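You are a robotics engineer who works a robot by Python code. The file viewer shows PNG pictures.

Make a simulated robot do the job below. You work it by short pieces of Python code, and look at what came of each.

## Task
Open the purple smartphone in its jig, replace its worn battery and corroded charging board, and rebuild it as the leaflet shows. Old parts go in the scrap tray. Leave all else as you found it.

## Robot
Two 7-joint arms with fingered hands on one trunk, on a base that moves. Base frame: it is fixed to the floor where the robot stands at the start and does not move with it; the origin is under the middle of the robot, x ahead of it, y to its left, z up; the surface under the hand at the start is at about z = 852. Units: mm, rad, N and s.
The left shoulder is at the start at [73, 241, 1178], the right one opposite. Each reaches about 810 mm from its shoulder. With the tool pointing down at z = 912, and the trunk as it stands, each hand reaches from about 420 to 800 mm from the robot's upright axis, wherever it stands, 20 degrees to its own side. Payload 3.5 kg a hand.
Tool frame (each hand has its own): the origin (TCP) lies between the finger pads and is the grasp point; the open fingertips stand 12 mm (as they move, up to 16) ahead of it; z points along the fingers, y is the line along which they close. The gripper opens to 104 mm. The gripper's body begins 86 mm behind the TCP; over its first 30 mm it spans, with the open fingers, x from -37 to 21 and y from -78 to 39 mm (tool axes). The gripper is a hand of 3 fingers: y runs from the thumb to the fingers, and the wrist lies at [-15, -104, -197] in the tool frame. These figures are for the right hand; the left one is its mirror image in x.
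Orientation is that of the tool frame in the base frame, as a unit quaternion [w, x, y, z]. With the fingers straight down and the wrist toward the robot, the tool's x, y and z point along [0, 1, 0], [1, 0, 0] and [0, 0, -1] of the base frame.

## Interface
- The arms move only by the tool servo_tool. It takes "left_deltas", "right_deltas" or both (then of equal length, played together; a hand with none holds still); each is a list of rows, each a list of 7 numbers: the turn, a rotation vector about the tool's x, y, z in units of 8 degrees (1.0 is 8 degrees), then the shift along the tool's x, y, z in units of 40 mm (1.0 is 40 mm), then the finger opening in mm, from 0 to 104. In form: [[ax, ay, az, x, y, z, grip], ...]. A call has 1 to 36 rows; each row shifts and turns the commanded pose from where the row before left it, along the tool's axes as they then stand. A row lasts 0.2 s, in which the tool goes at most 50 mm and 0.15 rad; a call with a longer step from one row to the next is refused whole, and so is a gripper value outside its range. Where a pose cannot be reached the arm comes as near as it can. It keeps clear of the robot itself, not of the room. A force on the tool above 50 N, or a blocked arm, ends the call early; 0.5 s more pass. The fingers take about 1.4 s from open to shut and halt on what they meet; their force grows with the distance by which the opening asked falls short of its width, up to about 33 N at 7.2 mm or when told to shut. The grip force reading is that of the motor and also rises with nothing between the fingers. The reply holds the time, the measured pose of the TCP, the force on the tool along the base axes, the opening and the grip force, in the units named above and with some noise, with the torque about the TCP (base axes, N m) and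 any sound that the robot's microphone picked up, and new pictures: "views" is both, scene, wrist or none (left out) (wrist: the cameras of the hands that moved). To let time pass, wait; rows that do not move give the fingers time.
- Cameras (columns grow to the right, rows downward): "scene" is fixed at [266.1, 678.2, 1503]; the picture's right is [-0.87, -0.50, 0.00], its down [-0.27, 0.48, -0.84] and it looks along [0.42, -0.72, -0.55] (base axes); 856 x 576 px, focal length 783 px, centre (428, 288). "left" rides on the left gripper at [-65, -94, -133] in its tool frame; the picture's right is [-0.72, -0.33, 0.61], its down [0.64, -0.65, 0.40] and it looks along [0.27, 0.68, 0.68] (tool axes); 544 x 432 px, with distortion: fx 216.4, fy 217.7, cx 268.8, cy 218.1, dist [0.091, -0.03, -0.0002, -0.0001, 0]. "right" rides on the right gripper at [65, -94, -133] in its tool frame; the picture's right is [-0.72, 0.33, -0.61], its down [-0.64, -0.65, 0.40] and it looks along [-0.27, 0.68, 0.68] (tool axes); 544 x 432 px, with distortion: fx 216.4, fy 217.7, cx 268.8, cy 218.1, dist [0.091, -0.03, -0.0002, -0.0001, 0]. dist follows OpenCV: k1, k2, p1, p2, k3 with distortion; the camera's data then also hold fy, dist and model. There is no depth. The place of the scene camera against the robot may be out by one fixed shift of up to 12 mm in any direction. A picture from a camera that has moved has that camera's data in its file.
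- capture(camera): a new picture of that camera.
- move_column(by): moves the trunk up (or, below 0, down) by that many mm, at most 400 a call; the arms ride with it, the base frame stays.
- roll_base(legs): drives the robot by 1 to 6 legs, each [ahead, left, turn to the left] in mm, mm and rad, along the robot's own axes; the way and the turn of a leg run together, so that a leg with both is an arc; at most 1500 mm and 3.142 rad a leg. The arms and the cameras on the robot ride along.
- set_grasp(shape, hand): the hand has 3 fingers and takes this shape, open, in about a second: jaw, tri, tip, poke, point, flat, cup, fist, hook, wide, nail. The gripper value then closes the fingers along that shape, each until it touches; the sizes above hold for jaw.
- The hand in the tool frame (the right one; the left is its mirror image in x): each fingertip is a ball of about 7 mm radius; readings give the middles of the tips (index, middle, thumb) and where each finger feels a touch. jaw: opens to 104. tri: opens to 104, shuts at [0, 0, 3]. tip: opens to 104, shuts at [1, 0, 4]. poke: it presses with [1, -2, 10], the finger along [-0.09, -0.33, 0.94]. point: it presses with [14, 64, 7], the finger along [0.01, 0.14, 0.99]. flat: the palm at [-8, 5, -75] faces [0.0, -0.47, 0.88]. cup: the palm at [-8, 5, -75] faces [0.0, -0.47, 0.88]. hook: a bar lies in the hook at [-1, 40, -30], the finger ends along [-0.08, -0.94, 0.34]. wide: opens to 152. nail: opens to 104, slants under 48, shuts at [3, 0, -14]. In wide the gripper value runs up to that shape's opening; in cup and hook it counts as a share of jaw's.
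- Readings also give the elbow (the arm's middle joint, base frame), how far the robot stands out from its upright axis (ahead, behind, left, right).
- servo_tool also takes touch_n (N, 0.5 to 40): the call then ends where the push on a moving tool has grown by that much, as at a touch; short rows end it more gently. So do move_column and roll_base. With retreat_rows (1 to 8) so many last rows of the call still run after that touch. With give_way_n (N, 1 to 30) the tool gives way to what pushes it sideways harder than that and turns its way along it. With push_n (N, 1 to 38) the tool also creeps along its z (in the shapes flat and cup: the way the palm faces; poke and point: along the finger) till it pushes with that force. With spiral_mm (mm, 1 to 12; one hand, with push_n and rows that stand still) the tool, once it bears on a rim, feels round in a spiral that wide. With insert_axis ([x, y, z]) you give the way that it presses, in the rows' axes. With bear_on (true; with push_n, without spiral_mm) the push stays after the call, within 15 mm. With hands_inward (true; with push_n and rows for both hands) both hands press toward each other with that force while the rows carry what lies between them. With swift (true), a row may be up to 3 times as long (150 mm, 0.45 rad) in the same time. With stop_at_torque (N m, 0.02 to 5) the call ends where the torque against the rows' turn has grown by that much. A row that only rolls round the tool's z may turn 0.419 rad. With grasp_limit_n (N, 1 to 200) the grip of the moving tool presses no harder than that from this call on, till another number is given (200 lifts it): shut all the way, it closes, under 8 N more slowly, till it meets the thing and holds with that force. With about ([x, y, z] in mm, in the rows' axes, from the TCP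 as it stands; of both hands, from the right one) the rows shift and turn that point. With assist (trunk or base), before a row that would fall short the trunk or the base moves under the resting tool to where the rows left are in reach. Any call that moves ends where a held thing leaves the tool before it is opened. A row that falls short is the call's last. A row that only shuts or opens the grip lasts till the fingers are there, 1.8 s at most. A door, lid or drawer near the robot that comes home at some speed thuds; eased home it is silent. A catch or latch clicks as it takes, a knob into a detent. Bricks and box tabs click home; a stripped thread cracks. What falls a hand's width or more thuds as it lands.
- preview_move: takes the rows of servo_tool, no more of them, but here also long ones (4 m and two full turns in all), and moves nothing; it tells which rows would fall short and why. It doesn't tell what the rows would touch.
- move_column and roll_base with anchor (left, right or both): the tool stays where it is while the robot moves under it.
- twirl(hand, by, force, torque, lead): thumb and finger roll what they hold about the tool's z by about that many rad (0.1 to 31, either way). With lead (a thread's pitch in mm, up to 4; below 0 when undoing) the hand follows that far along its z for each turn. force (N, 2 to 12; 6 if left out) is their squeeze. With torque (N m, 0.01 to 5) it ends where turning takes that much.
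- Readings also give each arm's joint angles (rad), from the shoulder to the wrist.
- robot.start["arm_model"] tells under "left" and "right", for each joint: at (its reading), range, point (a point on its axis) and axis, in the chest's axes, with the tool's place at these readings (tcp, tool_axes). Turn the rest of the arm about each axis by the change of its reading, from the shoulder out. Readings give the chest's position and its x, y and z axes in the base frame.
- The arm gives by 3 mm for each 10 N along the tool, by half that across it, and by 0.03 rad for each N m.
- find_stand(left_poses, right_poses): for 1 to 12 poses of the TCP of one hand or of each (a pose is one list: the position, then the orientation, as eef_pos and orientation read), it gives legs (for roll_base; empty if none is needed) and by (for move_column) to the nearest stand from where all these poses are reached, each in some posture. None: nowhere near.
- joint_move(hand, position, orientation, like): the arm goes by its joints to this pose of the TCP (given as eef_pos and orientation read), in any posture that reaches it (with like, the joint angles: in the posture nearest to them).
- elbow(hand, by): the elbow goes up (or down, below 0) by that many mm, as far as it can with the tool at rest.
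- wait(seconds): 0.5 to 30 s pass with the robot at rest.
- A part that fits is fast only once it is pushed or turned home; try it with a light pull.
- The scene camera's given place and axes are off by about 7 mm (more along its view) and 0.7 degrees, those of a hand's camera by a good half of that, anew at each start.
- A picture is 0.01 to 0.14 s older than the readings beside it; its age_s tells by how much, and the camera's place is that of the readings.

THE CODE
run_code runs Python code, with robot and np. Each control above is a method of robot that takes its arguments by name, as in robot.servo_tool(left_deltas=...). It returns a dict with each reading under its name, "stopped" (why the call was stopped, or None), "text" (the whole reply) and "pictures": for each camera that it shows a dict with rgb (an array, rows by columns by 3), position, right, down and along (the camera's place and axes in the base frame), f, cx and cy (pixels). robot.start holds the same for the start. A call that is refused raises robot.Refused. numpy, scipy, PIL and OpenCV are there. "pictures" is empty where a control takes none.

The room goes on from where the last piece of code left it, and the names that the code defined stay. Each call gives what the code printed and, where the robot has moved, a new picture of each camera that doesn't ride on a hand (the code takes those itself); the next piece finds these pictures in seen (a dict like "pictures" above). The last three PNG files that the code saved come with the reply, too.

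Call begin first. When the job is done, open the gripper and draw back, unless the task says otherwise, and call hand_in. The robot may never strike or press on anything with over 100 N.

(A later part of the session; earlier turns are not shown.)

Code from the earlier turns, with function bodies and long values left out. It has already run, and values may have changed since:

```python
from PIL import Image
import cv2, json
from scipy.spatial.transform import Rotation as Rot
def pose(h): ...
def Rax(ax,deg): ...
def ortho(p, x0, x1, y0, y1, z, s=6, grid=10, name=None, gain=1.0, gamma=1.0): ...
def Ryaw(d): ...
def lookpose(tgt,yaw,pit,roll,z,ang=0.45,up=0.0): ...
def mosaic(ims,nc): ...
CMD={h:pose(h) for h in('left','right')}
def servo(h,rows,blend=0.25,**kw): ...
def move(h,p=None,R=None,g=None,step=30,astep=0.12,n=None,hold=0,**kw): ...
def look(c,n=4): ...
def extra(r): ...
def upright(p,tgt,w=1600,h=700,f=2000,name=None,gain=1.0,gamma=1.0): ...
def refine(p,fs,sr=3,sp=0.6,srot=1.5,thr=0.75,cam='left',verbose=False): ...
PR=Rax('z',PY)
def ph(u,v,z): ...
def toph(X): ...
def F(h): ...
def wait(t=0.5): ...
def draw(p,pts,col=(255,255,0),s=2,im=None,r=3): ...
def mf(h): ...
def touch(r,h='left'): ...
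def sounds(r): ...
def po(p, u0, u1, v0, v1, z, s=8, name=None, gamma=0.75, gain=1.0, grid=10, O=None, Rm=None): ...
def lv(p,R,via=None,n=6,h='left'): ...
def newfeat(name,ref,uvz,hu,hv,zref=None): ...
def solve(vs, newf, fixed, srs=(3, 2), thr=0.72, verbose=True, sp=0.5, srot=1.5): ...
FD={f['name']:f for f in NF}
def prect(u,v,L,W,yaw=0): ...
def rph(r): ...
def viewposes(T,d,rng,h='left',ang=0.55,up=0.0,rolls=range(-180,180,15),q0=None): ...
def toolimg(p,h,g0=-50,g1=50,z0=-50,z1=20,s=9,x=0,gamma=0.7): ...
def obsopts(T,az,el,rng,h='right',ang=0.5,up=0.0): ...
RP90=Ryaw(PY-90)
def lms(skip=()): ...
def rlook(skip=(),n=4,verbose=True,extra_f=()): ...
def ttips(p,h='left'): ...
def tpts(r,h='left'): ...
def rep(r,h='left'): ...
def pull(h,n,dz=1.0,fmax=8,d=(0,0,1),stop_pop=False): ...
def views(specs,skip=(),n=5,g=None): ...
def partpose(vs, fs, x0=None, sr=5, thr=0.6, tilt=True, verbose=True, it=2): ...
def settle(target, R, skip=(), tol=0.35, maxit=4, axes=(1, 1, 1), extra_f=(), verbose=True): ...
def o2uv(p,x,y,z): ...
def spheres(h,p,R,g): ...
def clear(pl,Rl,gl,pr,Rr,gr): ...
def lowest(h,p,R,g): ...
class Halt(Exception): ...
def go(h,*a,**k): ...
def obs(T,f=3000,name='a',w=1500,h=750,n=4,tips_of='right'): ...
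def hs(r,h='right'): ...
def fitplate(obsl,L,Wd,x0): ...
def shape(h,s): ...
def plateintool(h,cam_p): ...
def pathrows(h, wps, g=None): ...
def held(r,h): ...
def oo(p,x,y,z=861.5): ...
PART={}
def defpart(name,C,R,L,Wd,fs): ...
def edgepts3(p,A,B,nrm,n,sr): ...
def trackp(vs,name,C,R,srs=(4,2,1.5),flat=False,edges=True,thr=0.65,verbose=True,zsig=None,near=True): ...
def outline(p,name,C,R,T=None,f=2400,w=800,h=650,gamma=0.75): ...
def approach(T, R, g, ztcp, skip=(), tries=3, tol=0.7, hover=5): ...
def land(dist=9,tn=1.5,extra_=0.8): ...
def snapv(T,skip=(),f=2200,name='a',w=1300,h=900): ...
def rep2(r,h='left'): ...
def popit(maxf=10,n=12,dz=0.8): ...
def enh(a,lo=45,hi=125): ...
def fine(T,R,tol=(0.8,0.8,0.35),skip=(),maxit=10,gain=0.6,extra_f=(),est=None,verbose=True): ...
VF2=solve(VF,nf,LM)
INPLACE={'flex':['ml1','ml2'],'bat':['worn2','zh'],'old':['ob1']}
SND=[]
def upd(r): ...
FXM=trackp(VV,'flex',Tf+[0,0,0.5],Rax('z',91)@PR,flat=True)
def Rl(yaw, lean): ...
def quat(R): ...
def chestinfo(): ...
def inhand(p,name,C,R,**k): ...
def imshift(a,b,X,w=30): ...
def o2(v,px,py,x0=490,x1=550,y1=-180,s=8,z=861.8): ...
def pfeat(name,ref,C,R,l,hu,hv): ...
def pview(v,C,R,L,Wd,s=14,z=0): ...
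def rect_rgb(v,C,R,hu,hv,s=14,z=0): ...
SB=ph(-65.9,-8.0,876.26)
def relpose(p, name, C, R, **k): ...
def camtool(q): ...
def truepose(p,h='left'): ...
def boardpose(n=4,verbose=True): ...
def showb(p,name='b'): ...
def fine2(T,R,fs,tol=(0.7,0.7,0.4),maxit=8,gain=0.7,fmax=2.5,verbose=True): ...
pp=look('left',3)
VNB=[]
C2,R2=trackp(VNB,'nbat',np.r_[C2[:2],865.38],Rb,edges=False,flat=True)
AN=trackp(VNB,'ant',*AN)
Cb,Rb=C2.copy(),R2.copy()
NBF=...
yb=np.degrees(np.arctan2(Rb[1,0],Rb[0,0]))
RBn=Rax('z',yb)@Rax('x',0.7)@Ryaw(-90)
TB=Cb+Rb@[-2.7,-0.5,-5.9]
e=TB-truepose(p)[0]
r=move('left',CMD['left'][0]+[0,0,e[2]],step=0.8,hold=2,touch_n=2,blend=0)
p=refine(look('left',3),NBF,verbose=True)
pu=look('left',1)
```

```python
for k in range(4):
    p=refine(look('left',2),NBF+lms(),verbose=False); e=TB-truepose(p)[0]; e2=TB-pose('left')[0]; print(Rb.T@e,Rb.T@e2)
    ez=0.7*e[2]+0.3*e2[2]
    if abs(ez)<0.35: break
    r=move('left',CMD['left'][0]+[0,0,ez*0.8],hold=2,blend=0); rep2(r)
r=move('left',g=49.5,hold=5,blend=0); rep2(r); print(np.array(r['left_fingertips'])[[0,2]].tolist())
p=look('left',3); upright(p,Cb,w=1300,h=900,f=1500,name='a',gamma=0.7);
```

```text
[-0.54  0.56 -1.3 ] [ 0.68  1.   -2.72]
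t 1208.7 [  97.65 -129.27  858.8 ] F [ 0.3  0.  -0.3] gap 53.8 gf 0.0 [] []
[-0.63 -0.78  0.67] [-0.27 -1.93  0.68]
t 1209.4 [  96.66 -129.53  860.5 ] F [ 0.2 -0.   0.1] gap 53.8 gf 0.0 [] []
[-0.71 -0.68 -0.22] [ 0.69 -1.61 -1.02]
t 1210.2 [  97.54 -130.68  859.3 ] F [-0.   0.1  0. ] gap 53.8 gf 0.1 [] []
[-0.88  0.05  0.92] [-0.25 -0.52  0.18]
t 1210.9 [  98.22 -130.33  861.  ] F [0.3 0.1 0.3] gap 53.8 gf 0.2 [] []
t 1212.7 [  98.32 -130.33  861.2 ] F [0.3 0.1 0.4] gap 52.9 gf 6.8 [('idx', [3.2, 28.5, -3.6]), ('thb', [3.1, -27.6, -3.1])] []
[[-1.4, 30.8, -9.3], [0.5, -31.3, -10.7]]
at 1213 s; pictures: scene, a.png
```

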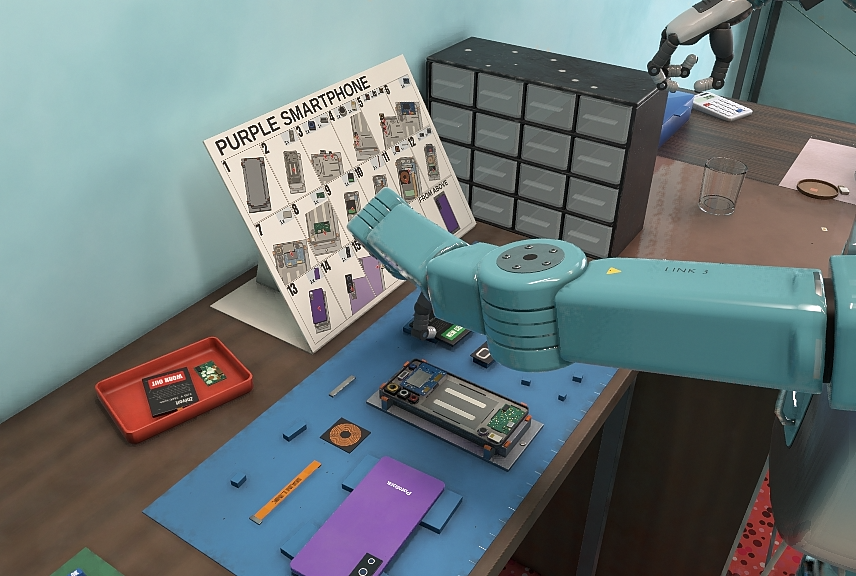

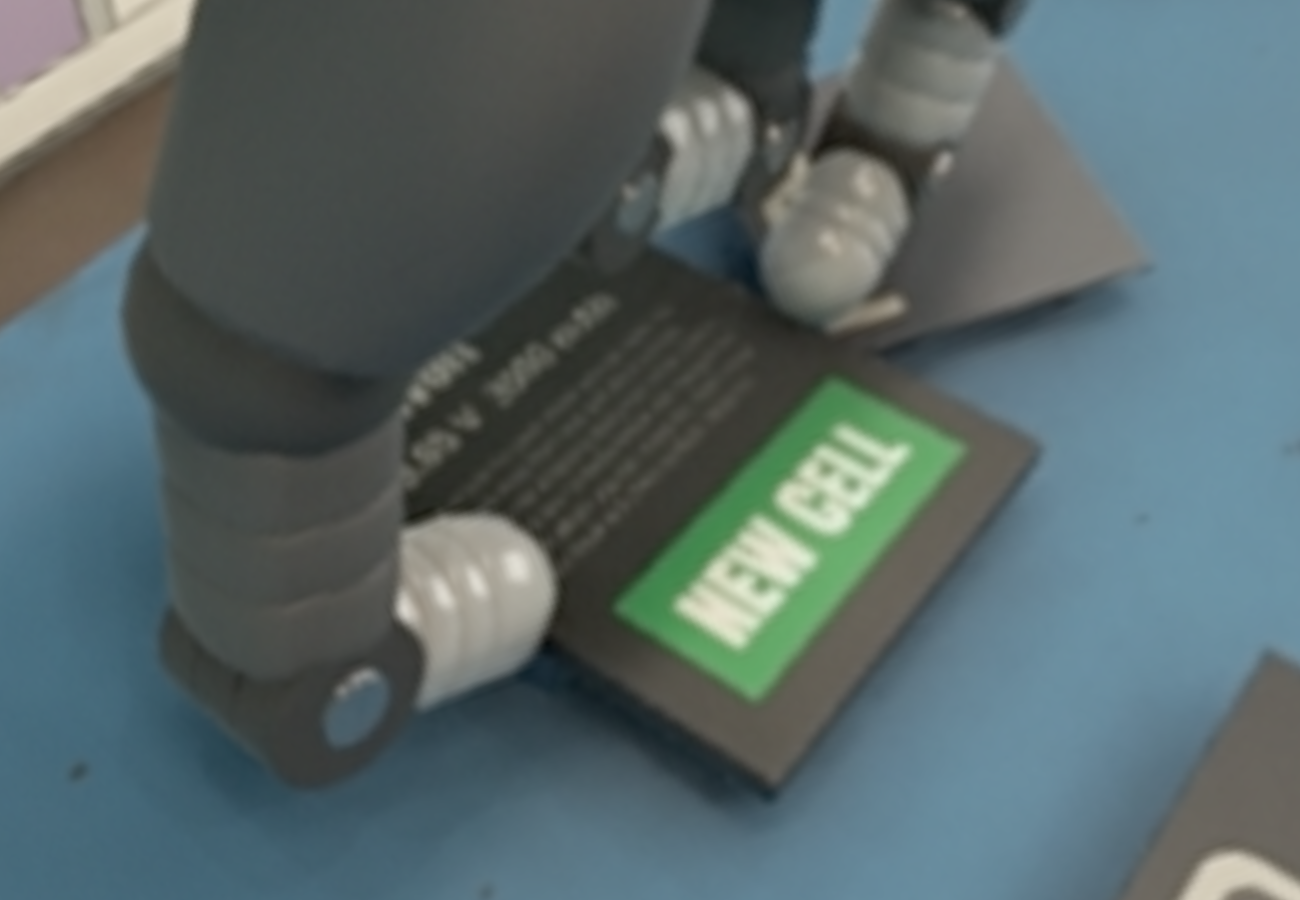

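```python
r=move('left',CMD['left'][0]+[0,0,4],step=1,hold=1,blend=0); rep2(r)
a=look('left',2); r=wait(2); rep2(r); b=look('left',4)
pt,Rt=truepose(b); print(imshift(a,b,pt+Rt@[-18,8,-5.4]))
C2,R2=trackp([b],'nbat',pt+Rt@[2.7,0,-5.4],Rt@RP90.T@PR,edges=False,zsig=0.5); print(Rt.T@(C2-pt))
C2,R2=trackp([b],'nbat',C2,R2,edges=True,near=False,srs=(1.5,1),zsig=0.5); print(Rt.T@(C2-pt))
Image.fromarray(outline(b,'nbat',C2,R2,f=1500,w=1300,h=900)).save('a.png')
```

```text
t 1213.8 [  97.3  -130.19  864.  ] F [0.6 0.  0. ] gap 52.8 gf 7.3 [('idx', [4.5, 27.9, -4.6]), ('thb', [2.9, -28.2, -3.3])] []
t 1215.8 [  97.3  -130.09  863.9 ] F [ 0.1  0.1 -0.6] gap 52.8 gf 6.9 [('idx', [4.4, 28.1, -4.3]), ('thb', [3.1, -27.6, -3.5])] []
[-0. -0.  1.]
nbat C [673.41 -73.61 870.52] rel seat [ 110.18 -131.7    -9.58] rot [ 0.82 -1.96 -3.48] nf 5 [0.98 0.95 0.99 0.98 0.86] ne 0 med 0.06
[ 1.26 -0.27 -5.31]
nbat C [673.45 -73.67 870.45] rel seat [ 110.22 -131.76   -9.65] rot [ 1.01 -2.16 -3.41] nf 5 [0.97 0.95 0.99 0.98 0.86] ne 8 med 0.2
[ 1.3  -0.21 -5.24]
at 1216 s; pictures: scene, a.png
```

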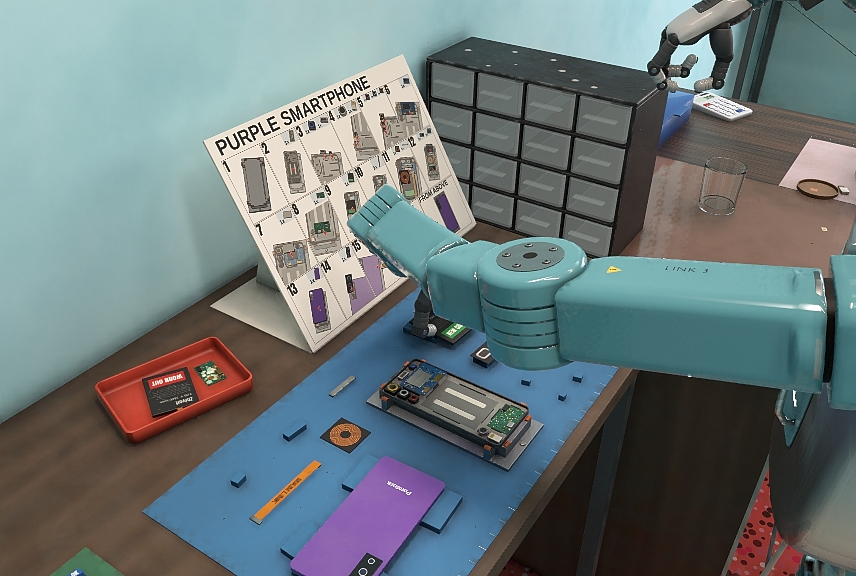

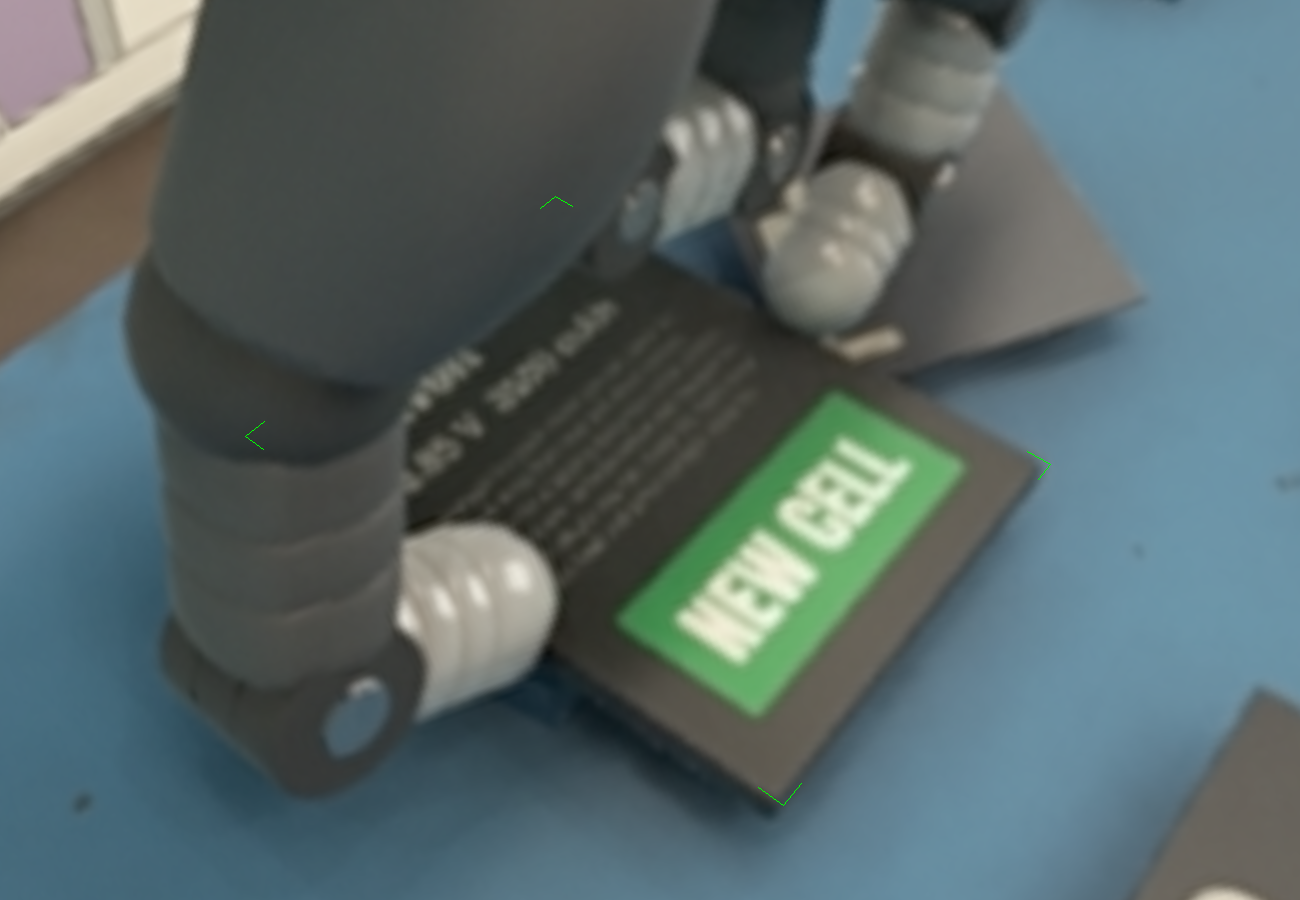

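```python
INPLACE.pop('bay',None)
CH,RH=Rt.T@(C2-pt),Rt.T@R2
def partpose(name,n=3,edges=False,verbose=True,zsig=0.15,srs=(2,1.2),thr=0.65,flat=False):
    p=rlook(n=n,verbose=False); pt,Rt=truepose(p)
    C2,R2=trackp([p],name,pt+Rt@CH,Rt@RH,edges=edges,thr=thr,srs=srs,zsig=zsig,verbose=False,flat=flat)
    S=PART[name]; e=PR.T@(C2-S['C']); rot=Rot.from_matrix(S['R'].T@R2).as_euler('xyz',degrees=True)
    if verbose: print('tcp',toph(pt),'rel seat',e,'rot',rot.round(1),'rigid',PR.T@(pt+Rt@CH-S['C']),'lm' if 'd' in p else '--')
    return p,e,rot,C2,R2
RS=PR@Rax('y',-1.0)@RH.T
print(Rot.from_matrix(RS@RP90.T).as_euler('xyz',degrees=True))
Ts=PART['nbat']['C']-RS@CH
p0=CMD['left'][0]
rows=pathrows('left',[(p0+[0,0,26],None,6),(Ts+[0,0,16],RS,16),(Ts+[0,0,7],None,4)])
r=servo('left',rows,blend=0); rep2(r); wait(0.5)
for k in range(6):
    p,e,rot,C2,R2=partpose('nbat')
    err=np.array([0,0,4.0])-e
    if np.abs(err[:2]).max()<0.4 and abs(err[2])<1: break
    go('left',CMD['left'][0]+PR@(err*0.7),hold=2,blend=0)
Image.fromarray(outline(p,'nbat',C2,R2,f=1500,w=1300,h=900)).save('a.png')
```

```text
[-0.34  1.1   0.24]
t 1221.3 [ -7.38   1.03 882.  ] F [ 0.7 -0.2 -0.2] gap 52.8 gf 6.8 [('idx', [4.1, 28.2, -4.4]), ('thb', [3.4, -28.1, -2.8])] []
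tcp [ -7.45  -0.08 882.51] rel seat [ 2.08 -0.01  7.62] rot [-0.1 -2.5 -0.3] rigid [ 2.12 -0.05  7.62] lm
tcp [ -9.24  -0.24 879.03] rel seat [ 0.29 -0.16  4.13] rot [-0.2 -2.5 -0.3] rigid [ 0.32 -0.2   4.14] lm
at 1223 s; pictures: scene, a.png
```

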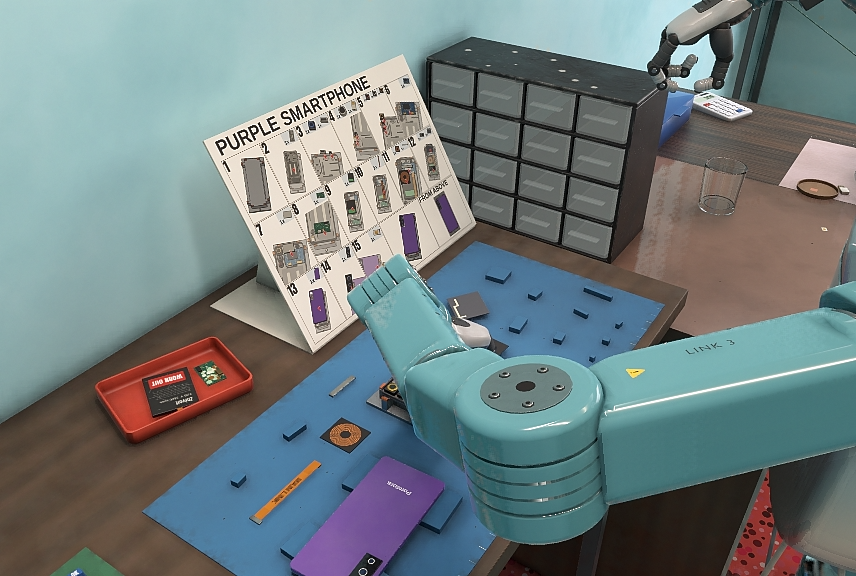

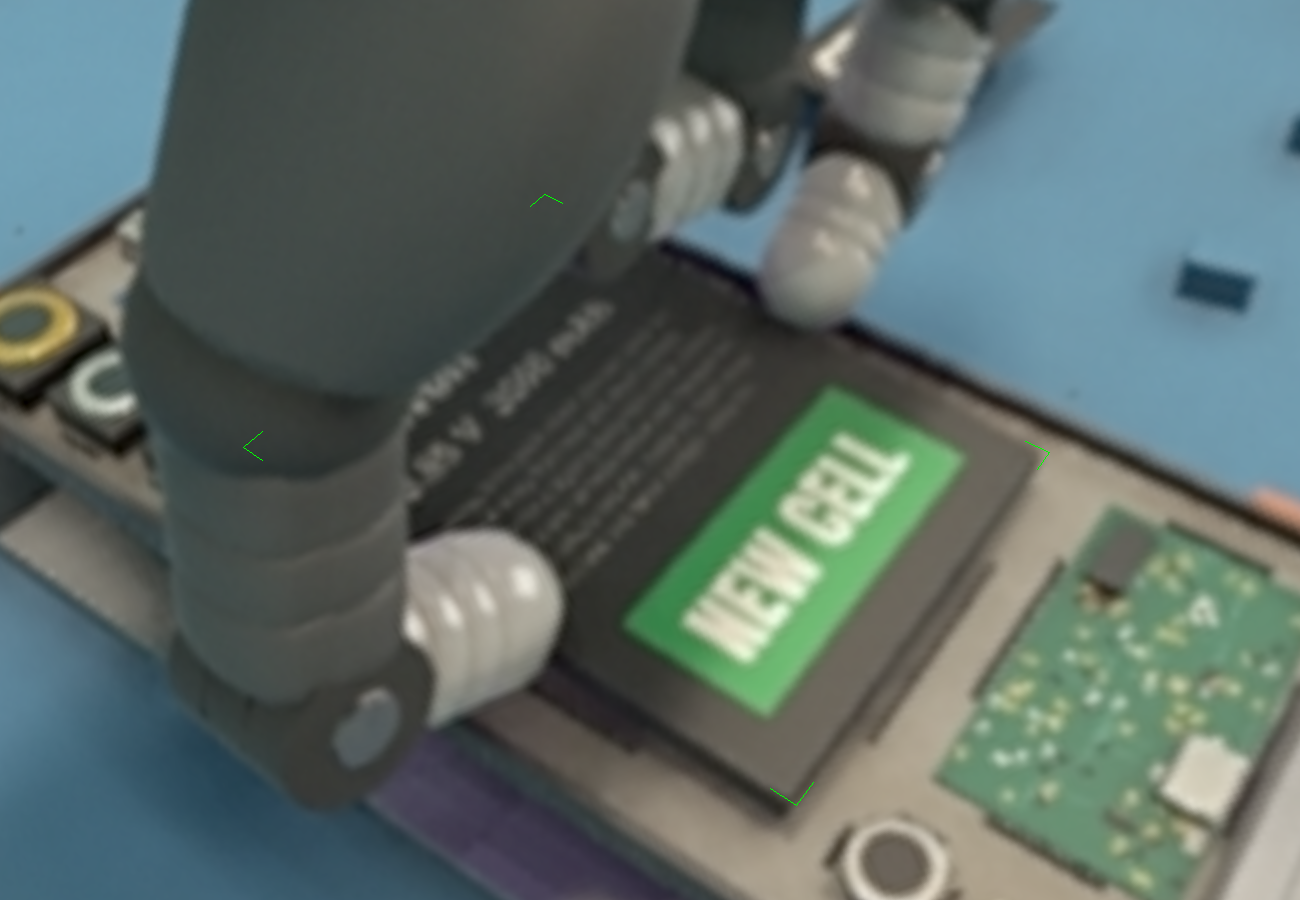

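```python
n0=len(SND)
for k in range(10):
    err=-e.copy(); err[2]=0
    r=move('left',CMD['left'][0]+PR@(err*0.5)+[0,0,-0.8],hold=2,blend=0); rep2(r)
    p,e,rot,C2,R2=partpose('nbat',n=2)
    if r['stopped'] or len(SND)>n0 or r['left_mean force'][2]>2.5: break
Image.fromarray(outline(p,'nbat',PART['nbat']['C'],PR,f=1500,w=1300,h=900)).save('a.png')
```

```text
t 1223.2 [ -9.72   1.58 879.  ] F [-0.4 -0.1 -0.7] gap 52.8 gf 7.6 [('idx', [4.0, 28.8, -4.1]), ('thb', [3.2, -28.1, -3.5])] []
tcp [ -9.13  -0.15 879.13] rel seat [ 0.4  -0.07  4.23] rot [-0.2 -2.5 -0.3] rigid [ 0.44 -0.11  4.24] lm
t 1223.9 [-10.63   1.62 877.6 ] F [ 0.3  0.3 -0.5] gap 52.8 gf 7.5 [('idx', [4.5, 28.0, -4.0]), ('thb', [2.8, -28.3, -3.2])] []
tcp [ -9.72   0.52 877.75] rel seat [-0.19  0.58  2.85] rot [-0.1 -2.5 -0.4] rigid [-0.16  0.55  2.86] lm
t 1224.6 [-10.53   1.72 877.7 ] F [ 0.1 -0.1 -0.3] gap 52.8 gf 6.5 [('idx', [4.3, 28.4, -4.2]), ('thb', [3.3, -28.2, -3.3])] []
tcp [ -9.65   0.63 877.83] rel seat [-0.12  0.7   2.94] rot [-0.1 -2.5 -0.3] rigid [-0.08  0.66  2.94] lm
t 1225.4 [-10.27   0.74 875.7 ] F [ 0.  -0.2 -0.9] gap 52.8 gf 7.2 [('idx', [4.0, 27.9, -3.6]), ('thb', [2.5, -28.0, -2.5])] []
tcp [ -9.97  -0.47 876.95] rel seat [-0.43 -0.4   2.05] rot [-0.  -1.9 -0.3] rigid [-0.4  -0.44  2.06] lm
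t 1226.1 [ -9.12   0.01 876.5 ] F [ 0.1 -0.1  0.1] gap 52.9 gf 7.4 [('idx', [3.9, 28.0, -4.6]), ('thb', [2.8, -27.4, -3.3])] []
tcp [ -8.89   0.04 876.02] rel seat [0.67 0.05 1.13] rot [-0.1 -0.9 -0.3] rigid [0.67 0.07 1.13] lm
t 1226.8 [-10.3   -0.27 874.5 ] F [ 0.3  0.3 -0. ] gap 52.9 gf 7.0 [('idx', [3.8, 27.9, -3.9]), ('thb', [2.7, -28.8, -3.0])] []
tcp [ -9.74  -0.56 876.09] rel seat [-0.16 -0.5   1.2 ] rot [-0.1 -0.9 -0.3] rigid [-0.18 -0.53  1.2 ] lm
t 1227.5 [-10.11  -0.15 874.  ] F [0.8 0.2 1.8] gap 53.3 gf 7.2 [('idx', [3.2, 28.1, -4.3]), ('thb', [2.2, -28.1, -2.8])] []
tcp [ -9.61  -0.43 875.6 ] rel seat [-0.22 -0.21  0.7 ] rot [-0.3  0.1 -0.1] rigid [-0.05 -0.4   0.71] lm
   >> 1228.2 heard: snap
t 1228.2 [-10.47  -0.78 874.9 ] F [-1.7  1.1  4. ] gap 52.8 gf 7.2 [('idx', [3.2, 28.1, -4.2]), ('thb', [0.7, -27.7, -3.7])] ['heard: snap']
tcp [ -9.36   0.11 875.17] rel seat [-0.29  0.11  0.27] rot [0.4 0.1 0.1] rigid [0.2  0.12 0.28] lm
at 1228 s; pictures: scene, a.png
```

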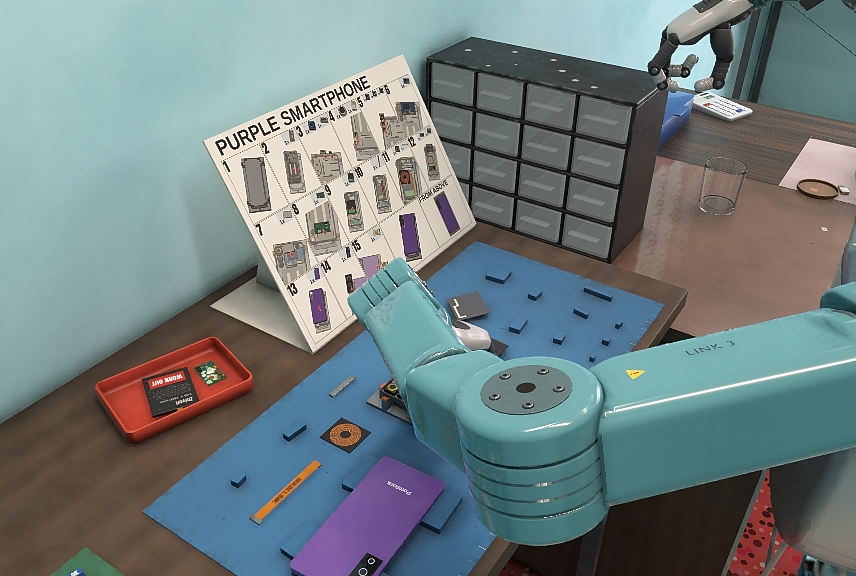

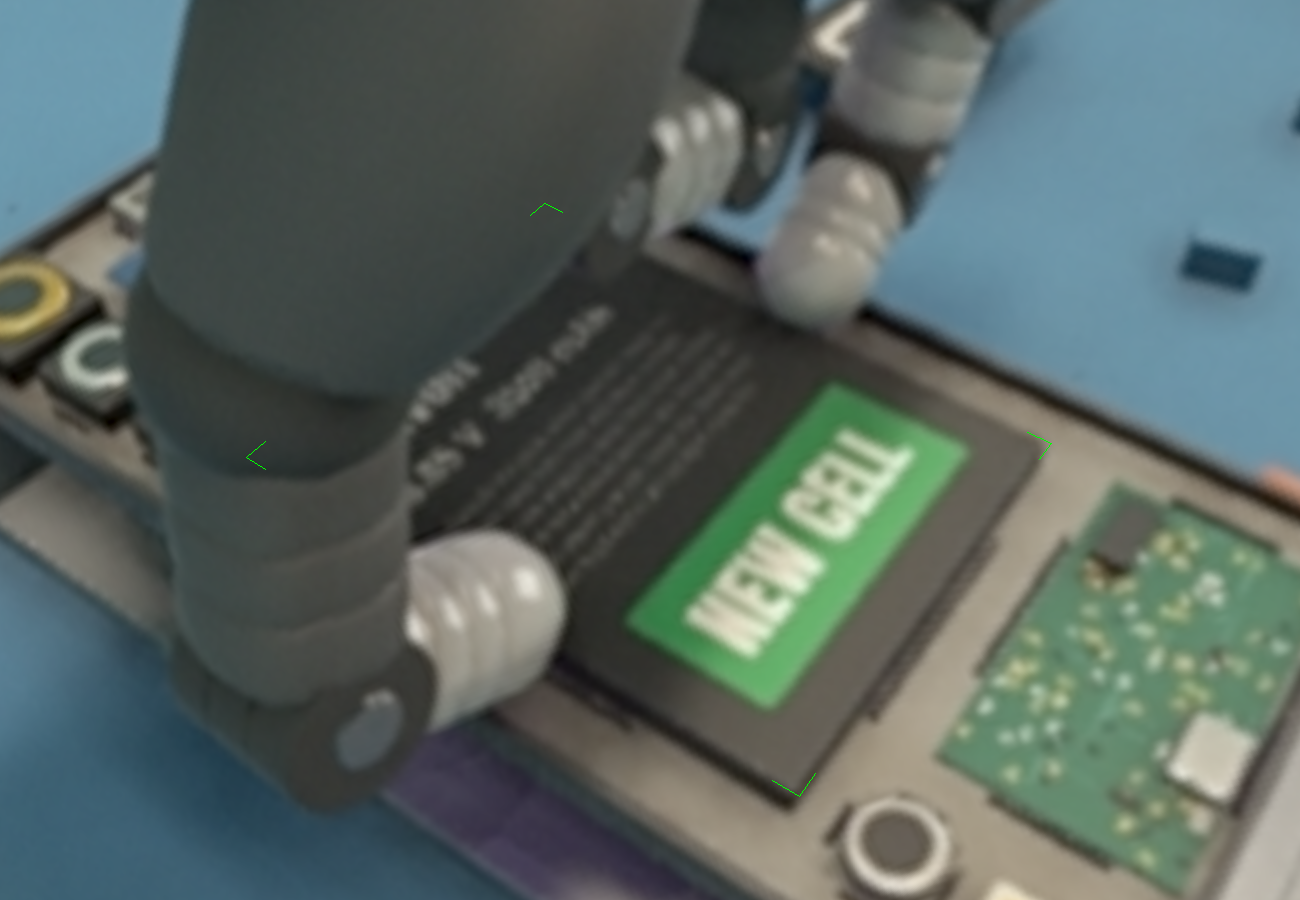

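```python
r=move('left',CMD['left'][0]+[0,0,1.0],hold=1,blend=0); rep2(r)
r=move('left',g=56.5,hold=3,blend=0); rep2(r)
if r['left_finger_force']>1.5:
    r=move('left',g=60,hold=3,blend=0); rep2(r)
r=go('left',CMD['left'][0]+[0,0,8],step=1.5); rep2(r); r=go('left',CMD['left'][0]+[0,0,20],step=10)
Tg=ph(-10,-5,880)
V=views([(Tg,-90,0,0,905,0.45,0),(Tg,-30,0,0,905,0.45,0)],n=4,g=30)
trackp(V,'nbat',PART['nbat']['C'],PR,edges=False); trackp(V,'bat',PART['bat']['C'],PR,edges=False); trackp(V,'new',SB,PR,edges=False)
Image.fromarray(mosaic([po(v,-85,60,-42,42,880.1,s=6) for v in V],2)).save('a.png')
print(SND[-3:])
```

```text
t 1228.7 [-10.57  -0.78 875.  ] F [-0.4  0.2  3.2] gap 52.8 gf 6.8 [('idx', [2.8, 28.2, -3.6]), ('thb', [1.8, -27.6, -2.7])] []
t 1230.1 [ -8.79  -0.37 876.8 ] F [-0.4  0.2  4.5] gap 55.4 gf 0.0 [('thb', [1.4, -29.9, -1.0])] []
t 1231.8 [-11.12  -0.12 881.3 ] F [ 1.1 -0.   0. ] gap 56.2 gf 0.1 [] []
nbat C [571.83  64.77 880.08] rel seat [-0.12 -0.17 -0.02] rot [-0.07 -0.1  -0.02] nf 12 [0.99 0.98 0.97 0.99 0.99 0.85 0.99 0.99 0.97 0.99 1.   0.85] ne 0 med 0.16
bat C [571.99  64.83 880.18] rel seat [ 0.04 -0.09  0.08] rot [-0.25  0.27 -0.16] nf 4 [0.98 0.97 0.99 0.96] ne 0 med 0.06
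new C [513.95  60.49 876.35] rel seat [0.13 0.03 0.09] rot [ 0.16  0.86 -0.24] nf 13 [0.93 0.96 0.96 0.98 0.89 0.92 0.94 0.92 0.94 0.94 0.97 0.87 0.94] ne 0 med 0.4
[(1055.5, 'heard: pop'), (1143.6, 'heard: snap'), (1228.2, 'heard: snap')]
at 1238 s; pictures: scene, a.png
```

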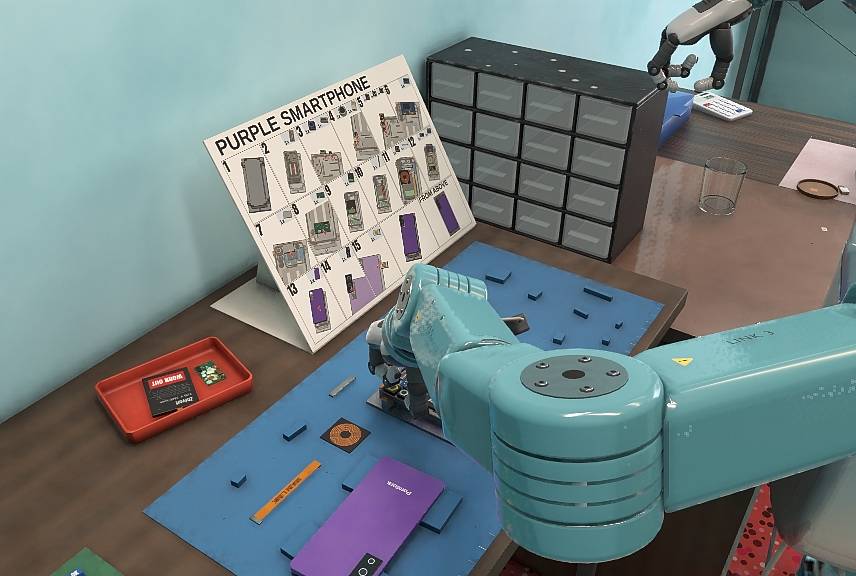

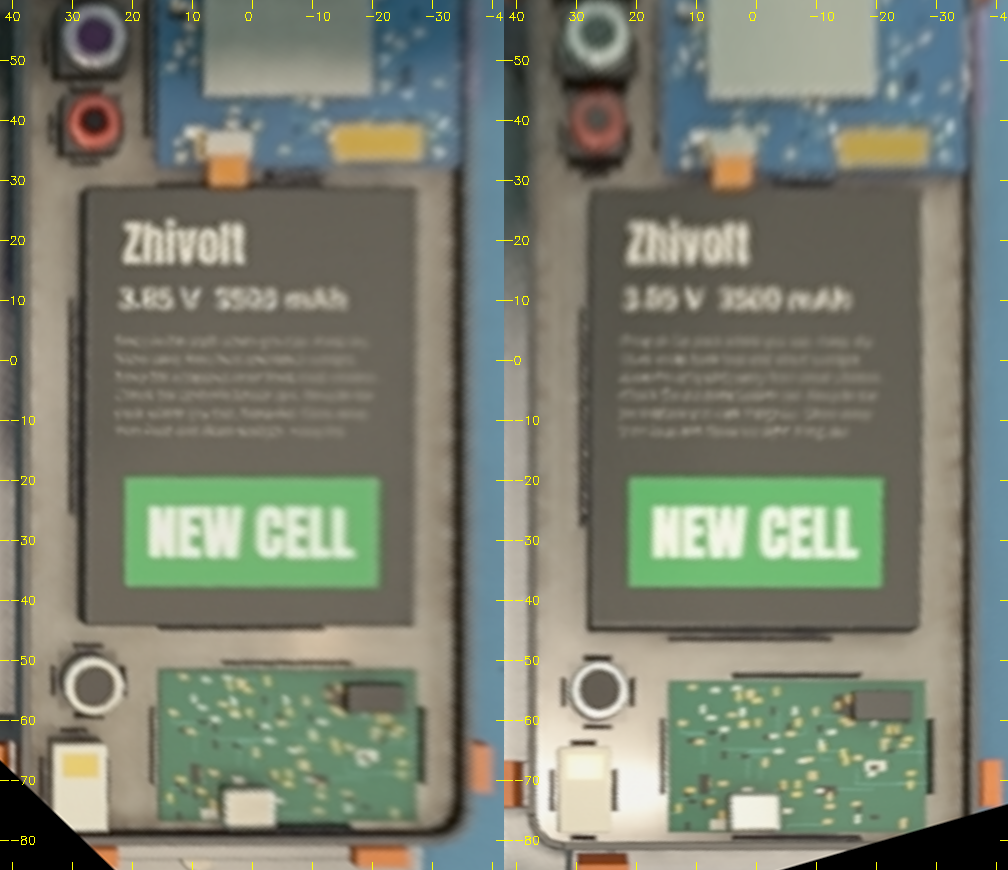

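```python
nbf=[newfeat('nbL',V[0],(-28.5,12,880.1),10,10),newfeat('nbZ',V[0],(19,11,880.1),5,12)]
for f in nbf: FD[f['name']]=f
INPLACE['nbat']=['nbL','nbZ']
go('left',CMD['left'][0]+[0,0,15],step=15,g=13)
Tf=FXM[0]; VV=[]
for yaw in (-10,35):
    p_,R_=lookpose(Tf,yaw,0,0,888,0.45)
    VV.append(lv(p_,R_,via=[0,0,15],n=4))
Cf,Rf=trackp(VV,'flex',np.r_[FXM[0][:2],854.3],FXM[1],flat=True,edges=False)
yf=np.degrees(np.arctan2(Rf[1,0],Rf[0,0])); print(yf)
RF=Ryaw(yf-90); TF=Cf+Rf@[-35.5,-0.5,0]; TF[2]=844.9
go('left',TF+[0,0,30],RF,step=20); go('left',TF+[0,0,6],step=6,hold=2)
def relfine(T,R,name,C,Rp,tol=0.7,maxit=4,dz=0,**kw):
    for k in range(maxit+1):
        p=look('left',3); C2,R2=trackp([p],name,C,Rp,flat=True,verbose=False,**kw); pt=truepose(p)[0]-(C2-C); e=T-pt; print('  e',R.T@e,'shift',(C2-C)[:2])
        if np.abs(e[:2]).max()<tol or k==maxit: return p
        go('left',CMD['left'][0]+e*[.7,.7,dz],hold=2,blend=0)
p=relfine(TF+[0,0,6],RF,'flex',Cf,Rf,tol=1.0,edges=True)
r=land(); print(pose('left')[0])
p=look('left',3); Image.fromarray(outline(p,'flex',Cf,Rf,T=TF+[0,15,8],f=1500,w=1300,h=900)).save('a.png')
```

```text
flex C [676.64 257.29 854.3 ] rel seat [ 96.72 220.84 -26.4 ] rot [-0.    0.   90.24] nf 6 [0.95 0.89 0.91 0.97 0.89 0.94] ne 0 med 1.8
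86.53763822262108
  e [-0.34  1.32 -0.94] shift [ 0.2  -1.34]
  e [-0.6  -0.11 -0.92] shift [-1.74 -1.53]
STOPPED: stopped in row 13 (left hand): the force on the tool changed by as much as was asked; the commanded pose now lies on the row's line, as far along as the tool got
[ 85.02 163.63 846.  ] F [ 0.5 -0.4  2.8] gap 13.0 gf 0.1 [('idx', [96.3, 158.1, 852.6])] []
[675.5 222.  846. ]
at 1253 s; pictures: scene, a.png
```

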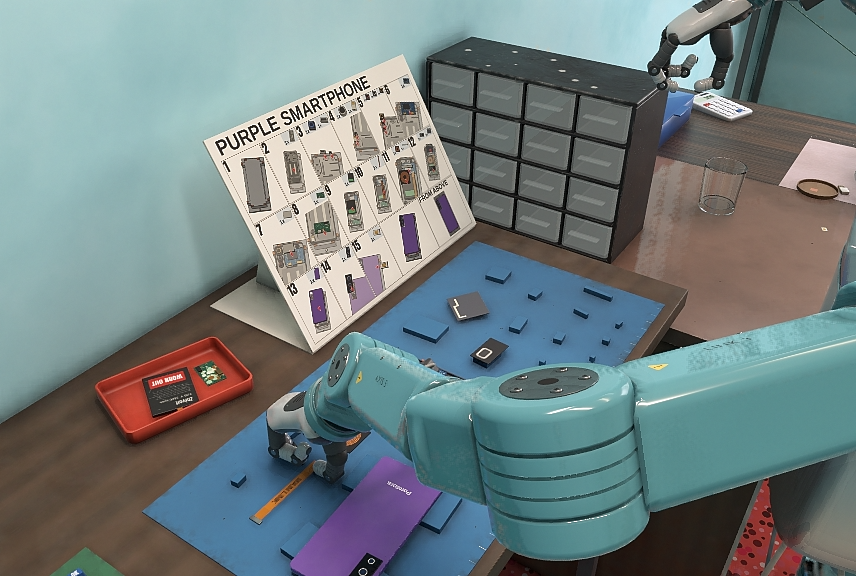

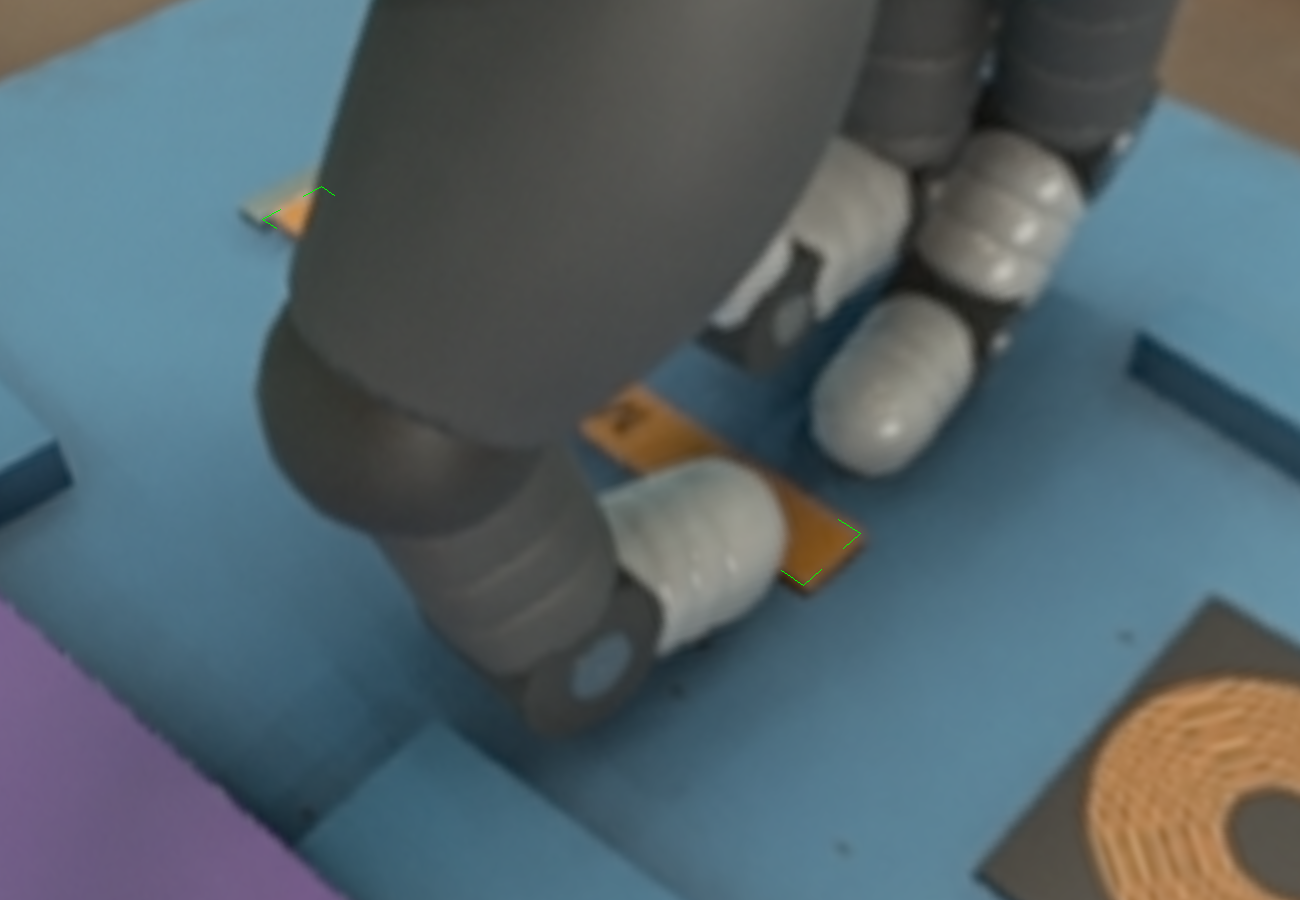

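```python
RF2=RF@Rax('x',-2.0); print('thumb dz',(RF2@[0,-12,0])[2])
if (RF2@[0,-12,0])[2]>0: RF2=RF@Rax('x',2.0)
r=move('left',CMD['left'][0],RF2,hold=2,blend=0); rep2(r)
r=move('left',g=0,hold=6,blend=0,grasp_limit_n=5); rep2(r)
if held(r,'left'):
    r=move('left',CMD['left'][0]+[0,0,5],step=1,hold=1,blend=0); rep2(r)
    a=look('left',2); r=wait(1.5); rep2(r); b=look('left',4)
    pt,Rt=truepose(b); print(imshift(a,b,pt+Rt@[18,0,-8]))
    upright(b,TF+[0,15,8],w=1300,h=900,f=1500,name='a',gamma=0.7);
```

```text
thumb dz -0.4187939604300116
t 1254.1 [ 84.43 163.39 843.8 ] F [0.6 0.6 2.8] gap 13.0 gf 0.0 [('idx', [-6.7, 9.8, -6.8]), ('thb', [-1.8, -15.1, -6.8])] []
t 1255.7 [ 84.15 163.17 843.4 ] F [0.7 0.2 2.2] gap 5.1 gf 4.9 [('idx', [-4.2, 4.4, -8.7]), ('thb', [-4.9, -7.5, -9.4])] []
t 1257.0 [ 85.9  163.98 849.3 ] F [-0.3 -0.1  0.3] gap 5.1 gf 4.9 [('idx', [-3.2, 2.9, -8.9]), ('thb', [-5.7, -7.0, -8.9])] []
t 1258.5 [ 85.89 164.08 849.1 ] F [-0.   0.1  0. ] gap 5.1 gf 5.5 [('idx', [-4.1, 3.0, -8.7]), ('thb', [-4.9, -7.9, -9.4])] []
[ 0. -0.  1.]
at 1259 s; pictures: scene, a.png
```

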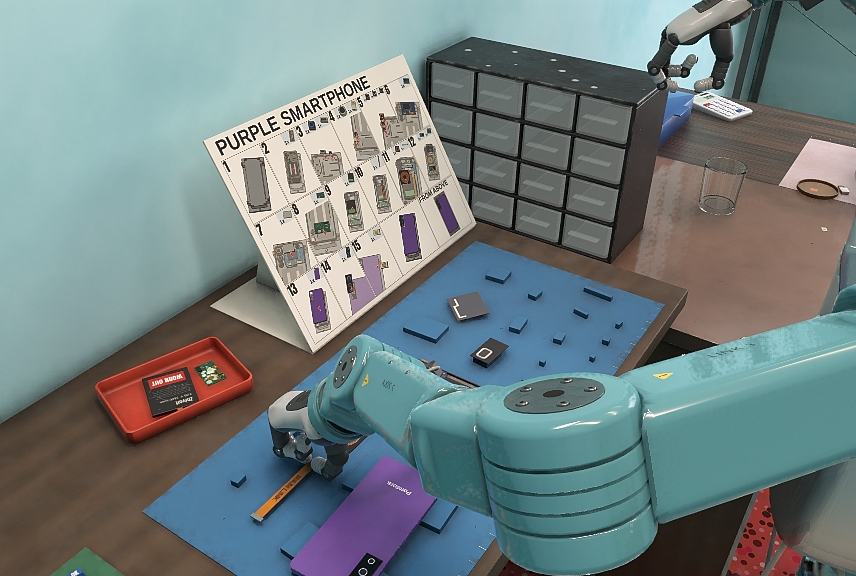

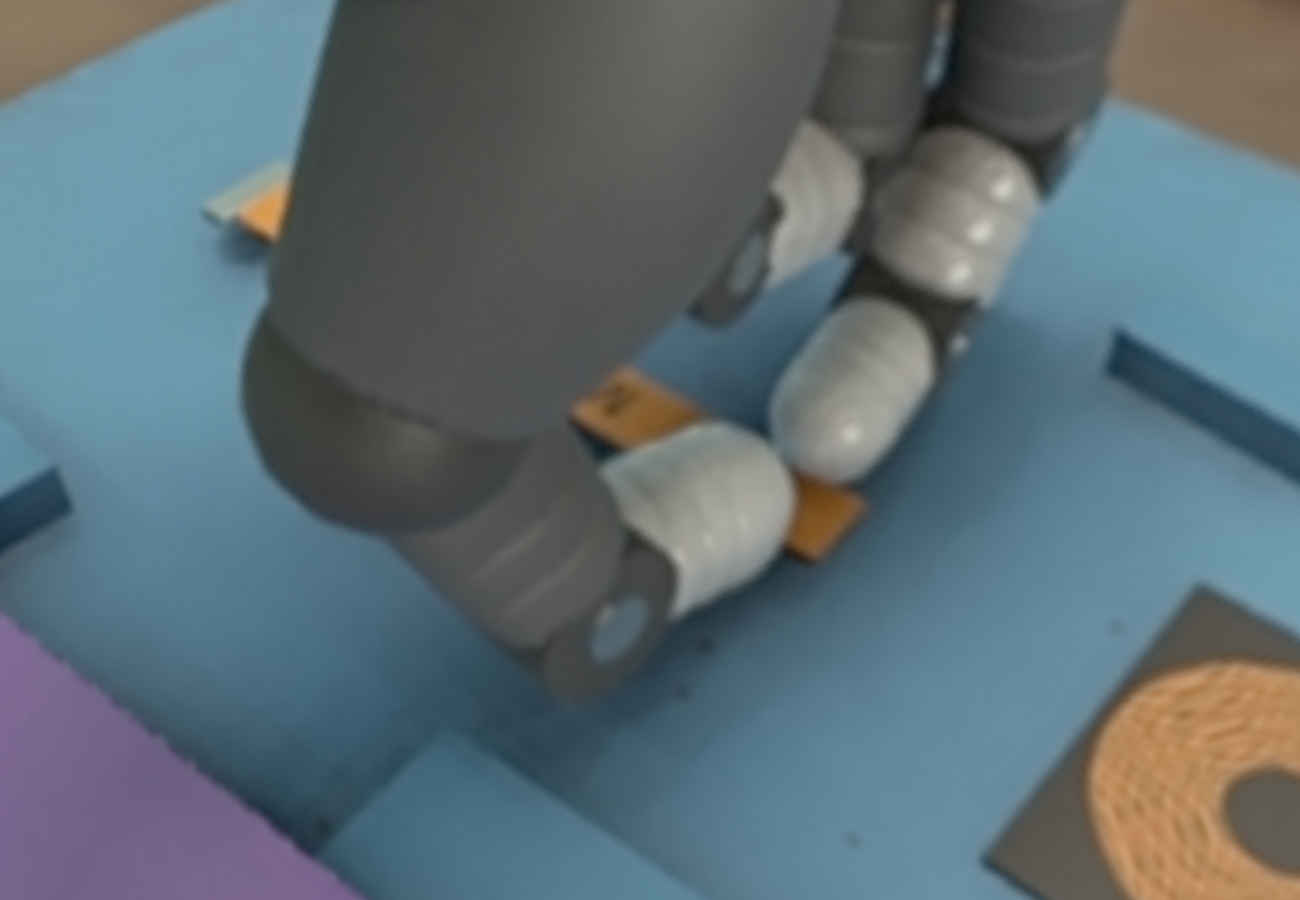

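```python
fM=newfeat('fM',VF2[2],(-27.5,-21.9,880.7),3.5,4.0); fP=newfeat('fP',VF2[2],(35.5,-18.5,880.75),3.2,2.8)
defpart('flexH',PART['flex']['C'],PR,93.9,10.0,[fM])
Ts=ph(-48.4,-23.5,880)
p0=CMD['left'][0]
rows=pathrows('left',[(p0+[0,0,40],None,6),(Ts+[0,0,10],RP90,22),(Ts,None,4)])
r=servo('left',rows,blend=0); rep2(r); wait(0.5)
p=rlook(n=6); pt,Rt=truepose(p); print(toph(pt))
Cg=pt+Rt@[35.5,-2.2,-9.3]; Rg=Rt@RP90.T@PR
im=rect_rgb(p,Cg,Rg,58,16,s=10); cv2.rectangle(im,(110,110),(210,1050),(0,255,0),1)
Image.fromarray(np.rot90(im)).save('b.png')
upright(p,ph(-25,-22,888),w=1400,h=900,f=1600,name='a',gamma=0.7);
```

```text
t 1265.2 [-48.99 -21.91 878.4 ] F [-0.5  0.3 -0.1] gap 4.2 gf 4.7 [('idx', [-4.7, 1.9, -7.3]), ('thb', [-5.7, -7.4, -8.8])] []
['ringW', 'motor', 'mic', 'clipRF', 'ear', 'shield', 'micT', 'nb1', 'nb2', 'nbZ'] d [ 0.18  0.23 -0.12  1.43 -0.02  0.21] rms 0.3038820045097282
[-49.6  -23.16 878.97]
at 1266 s; pictures: scene, b.png, a.png
```

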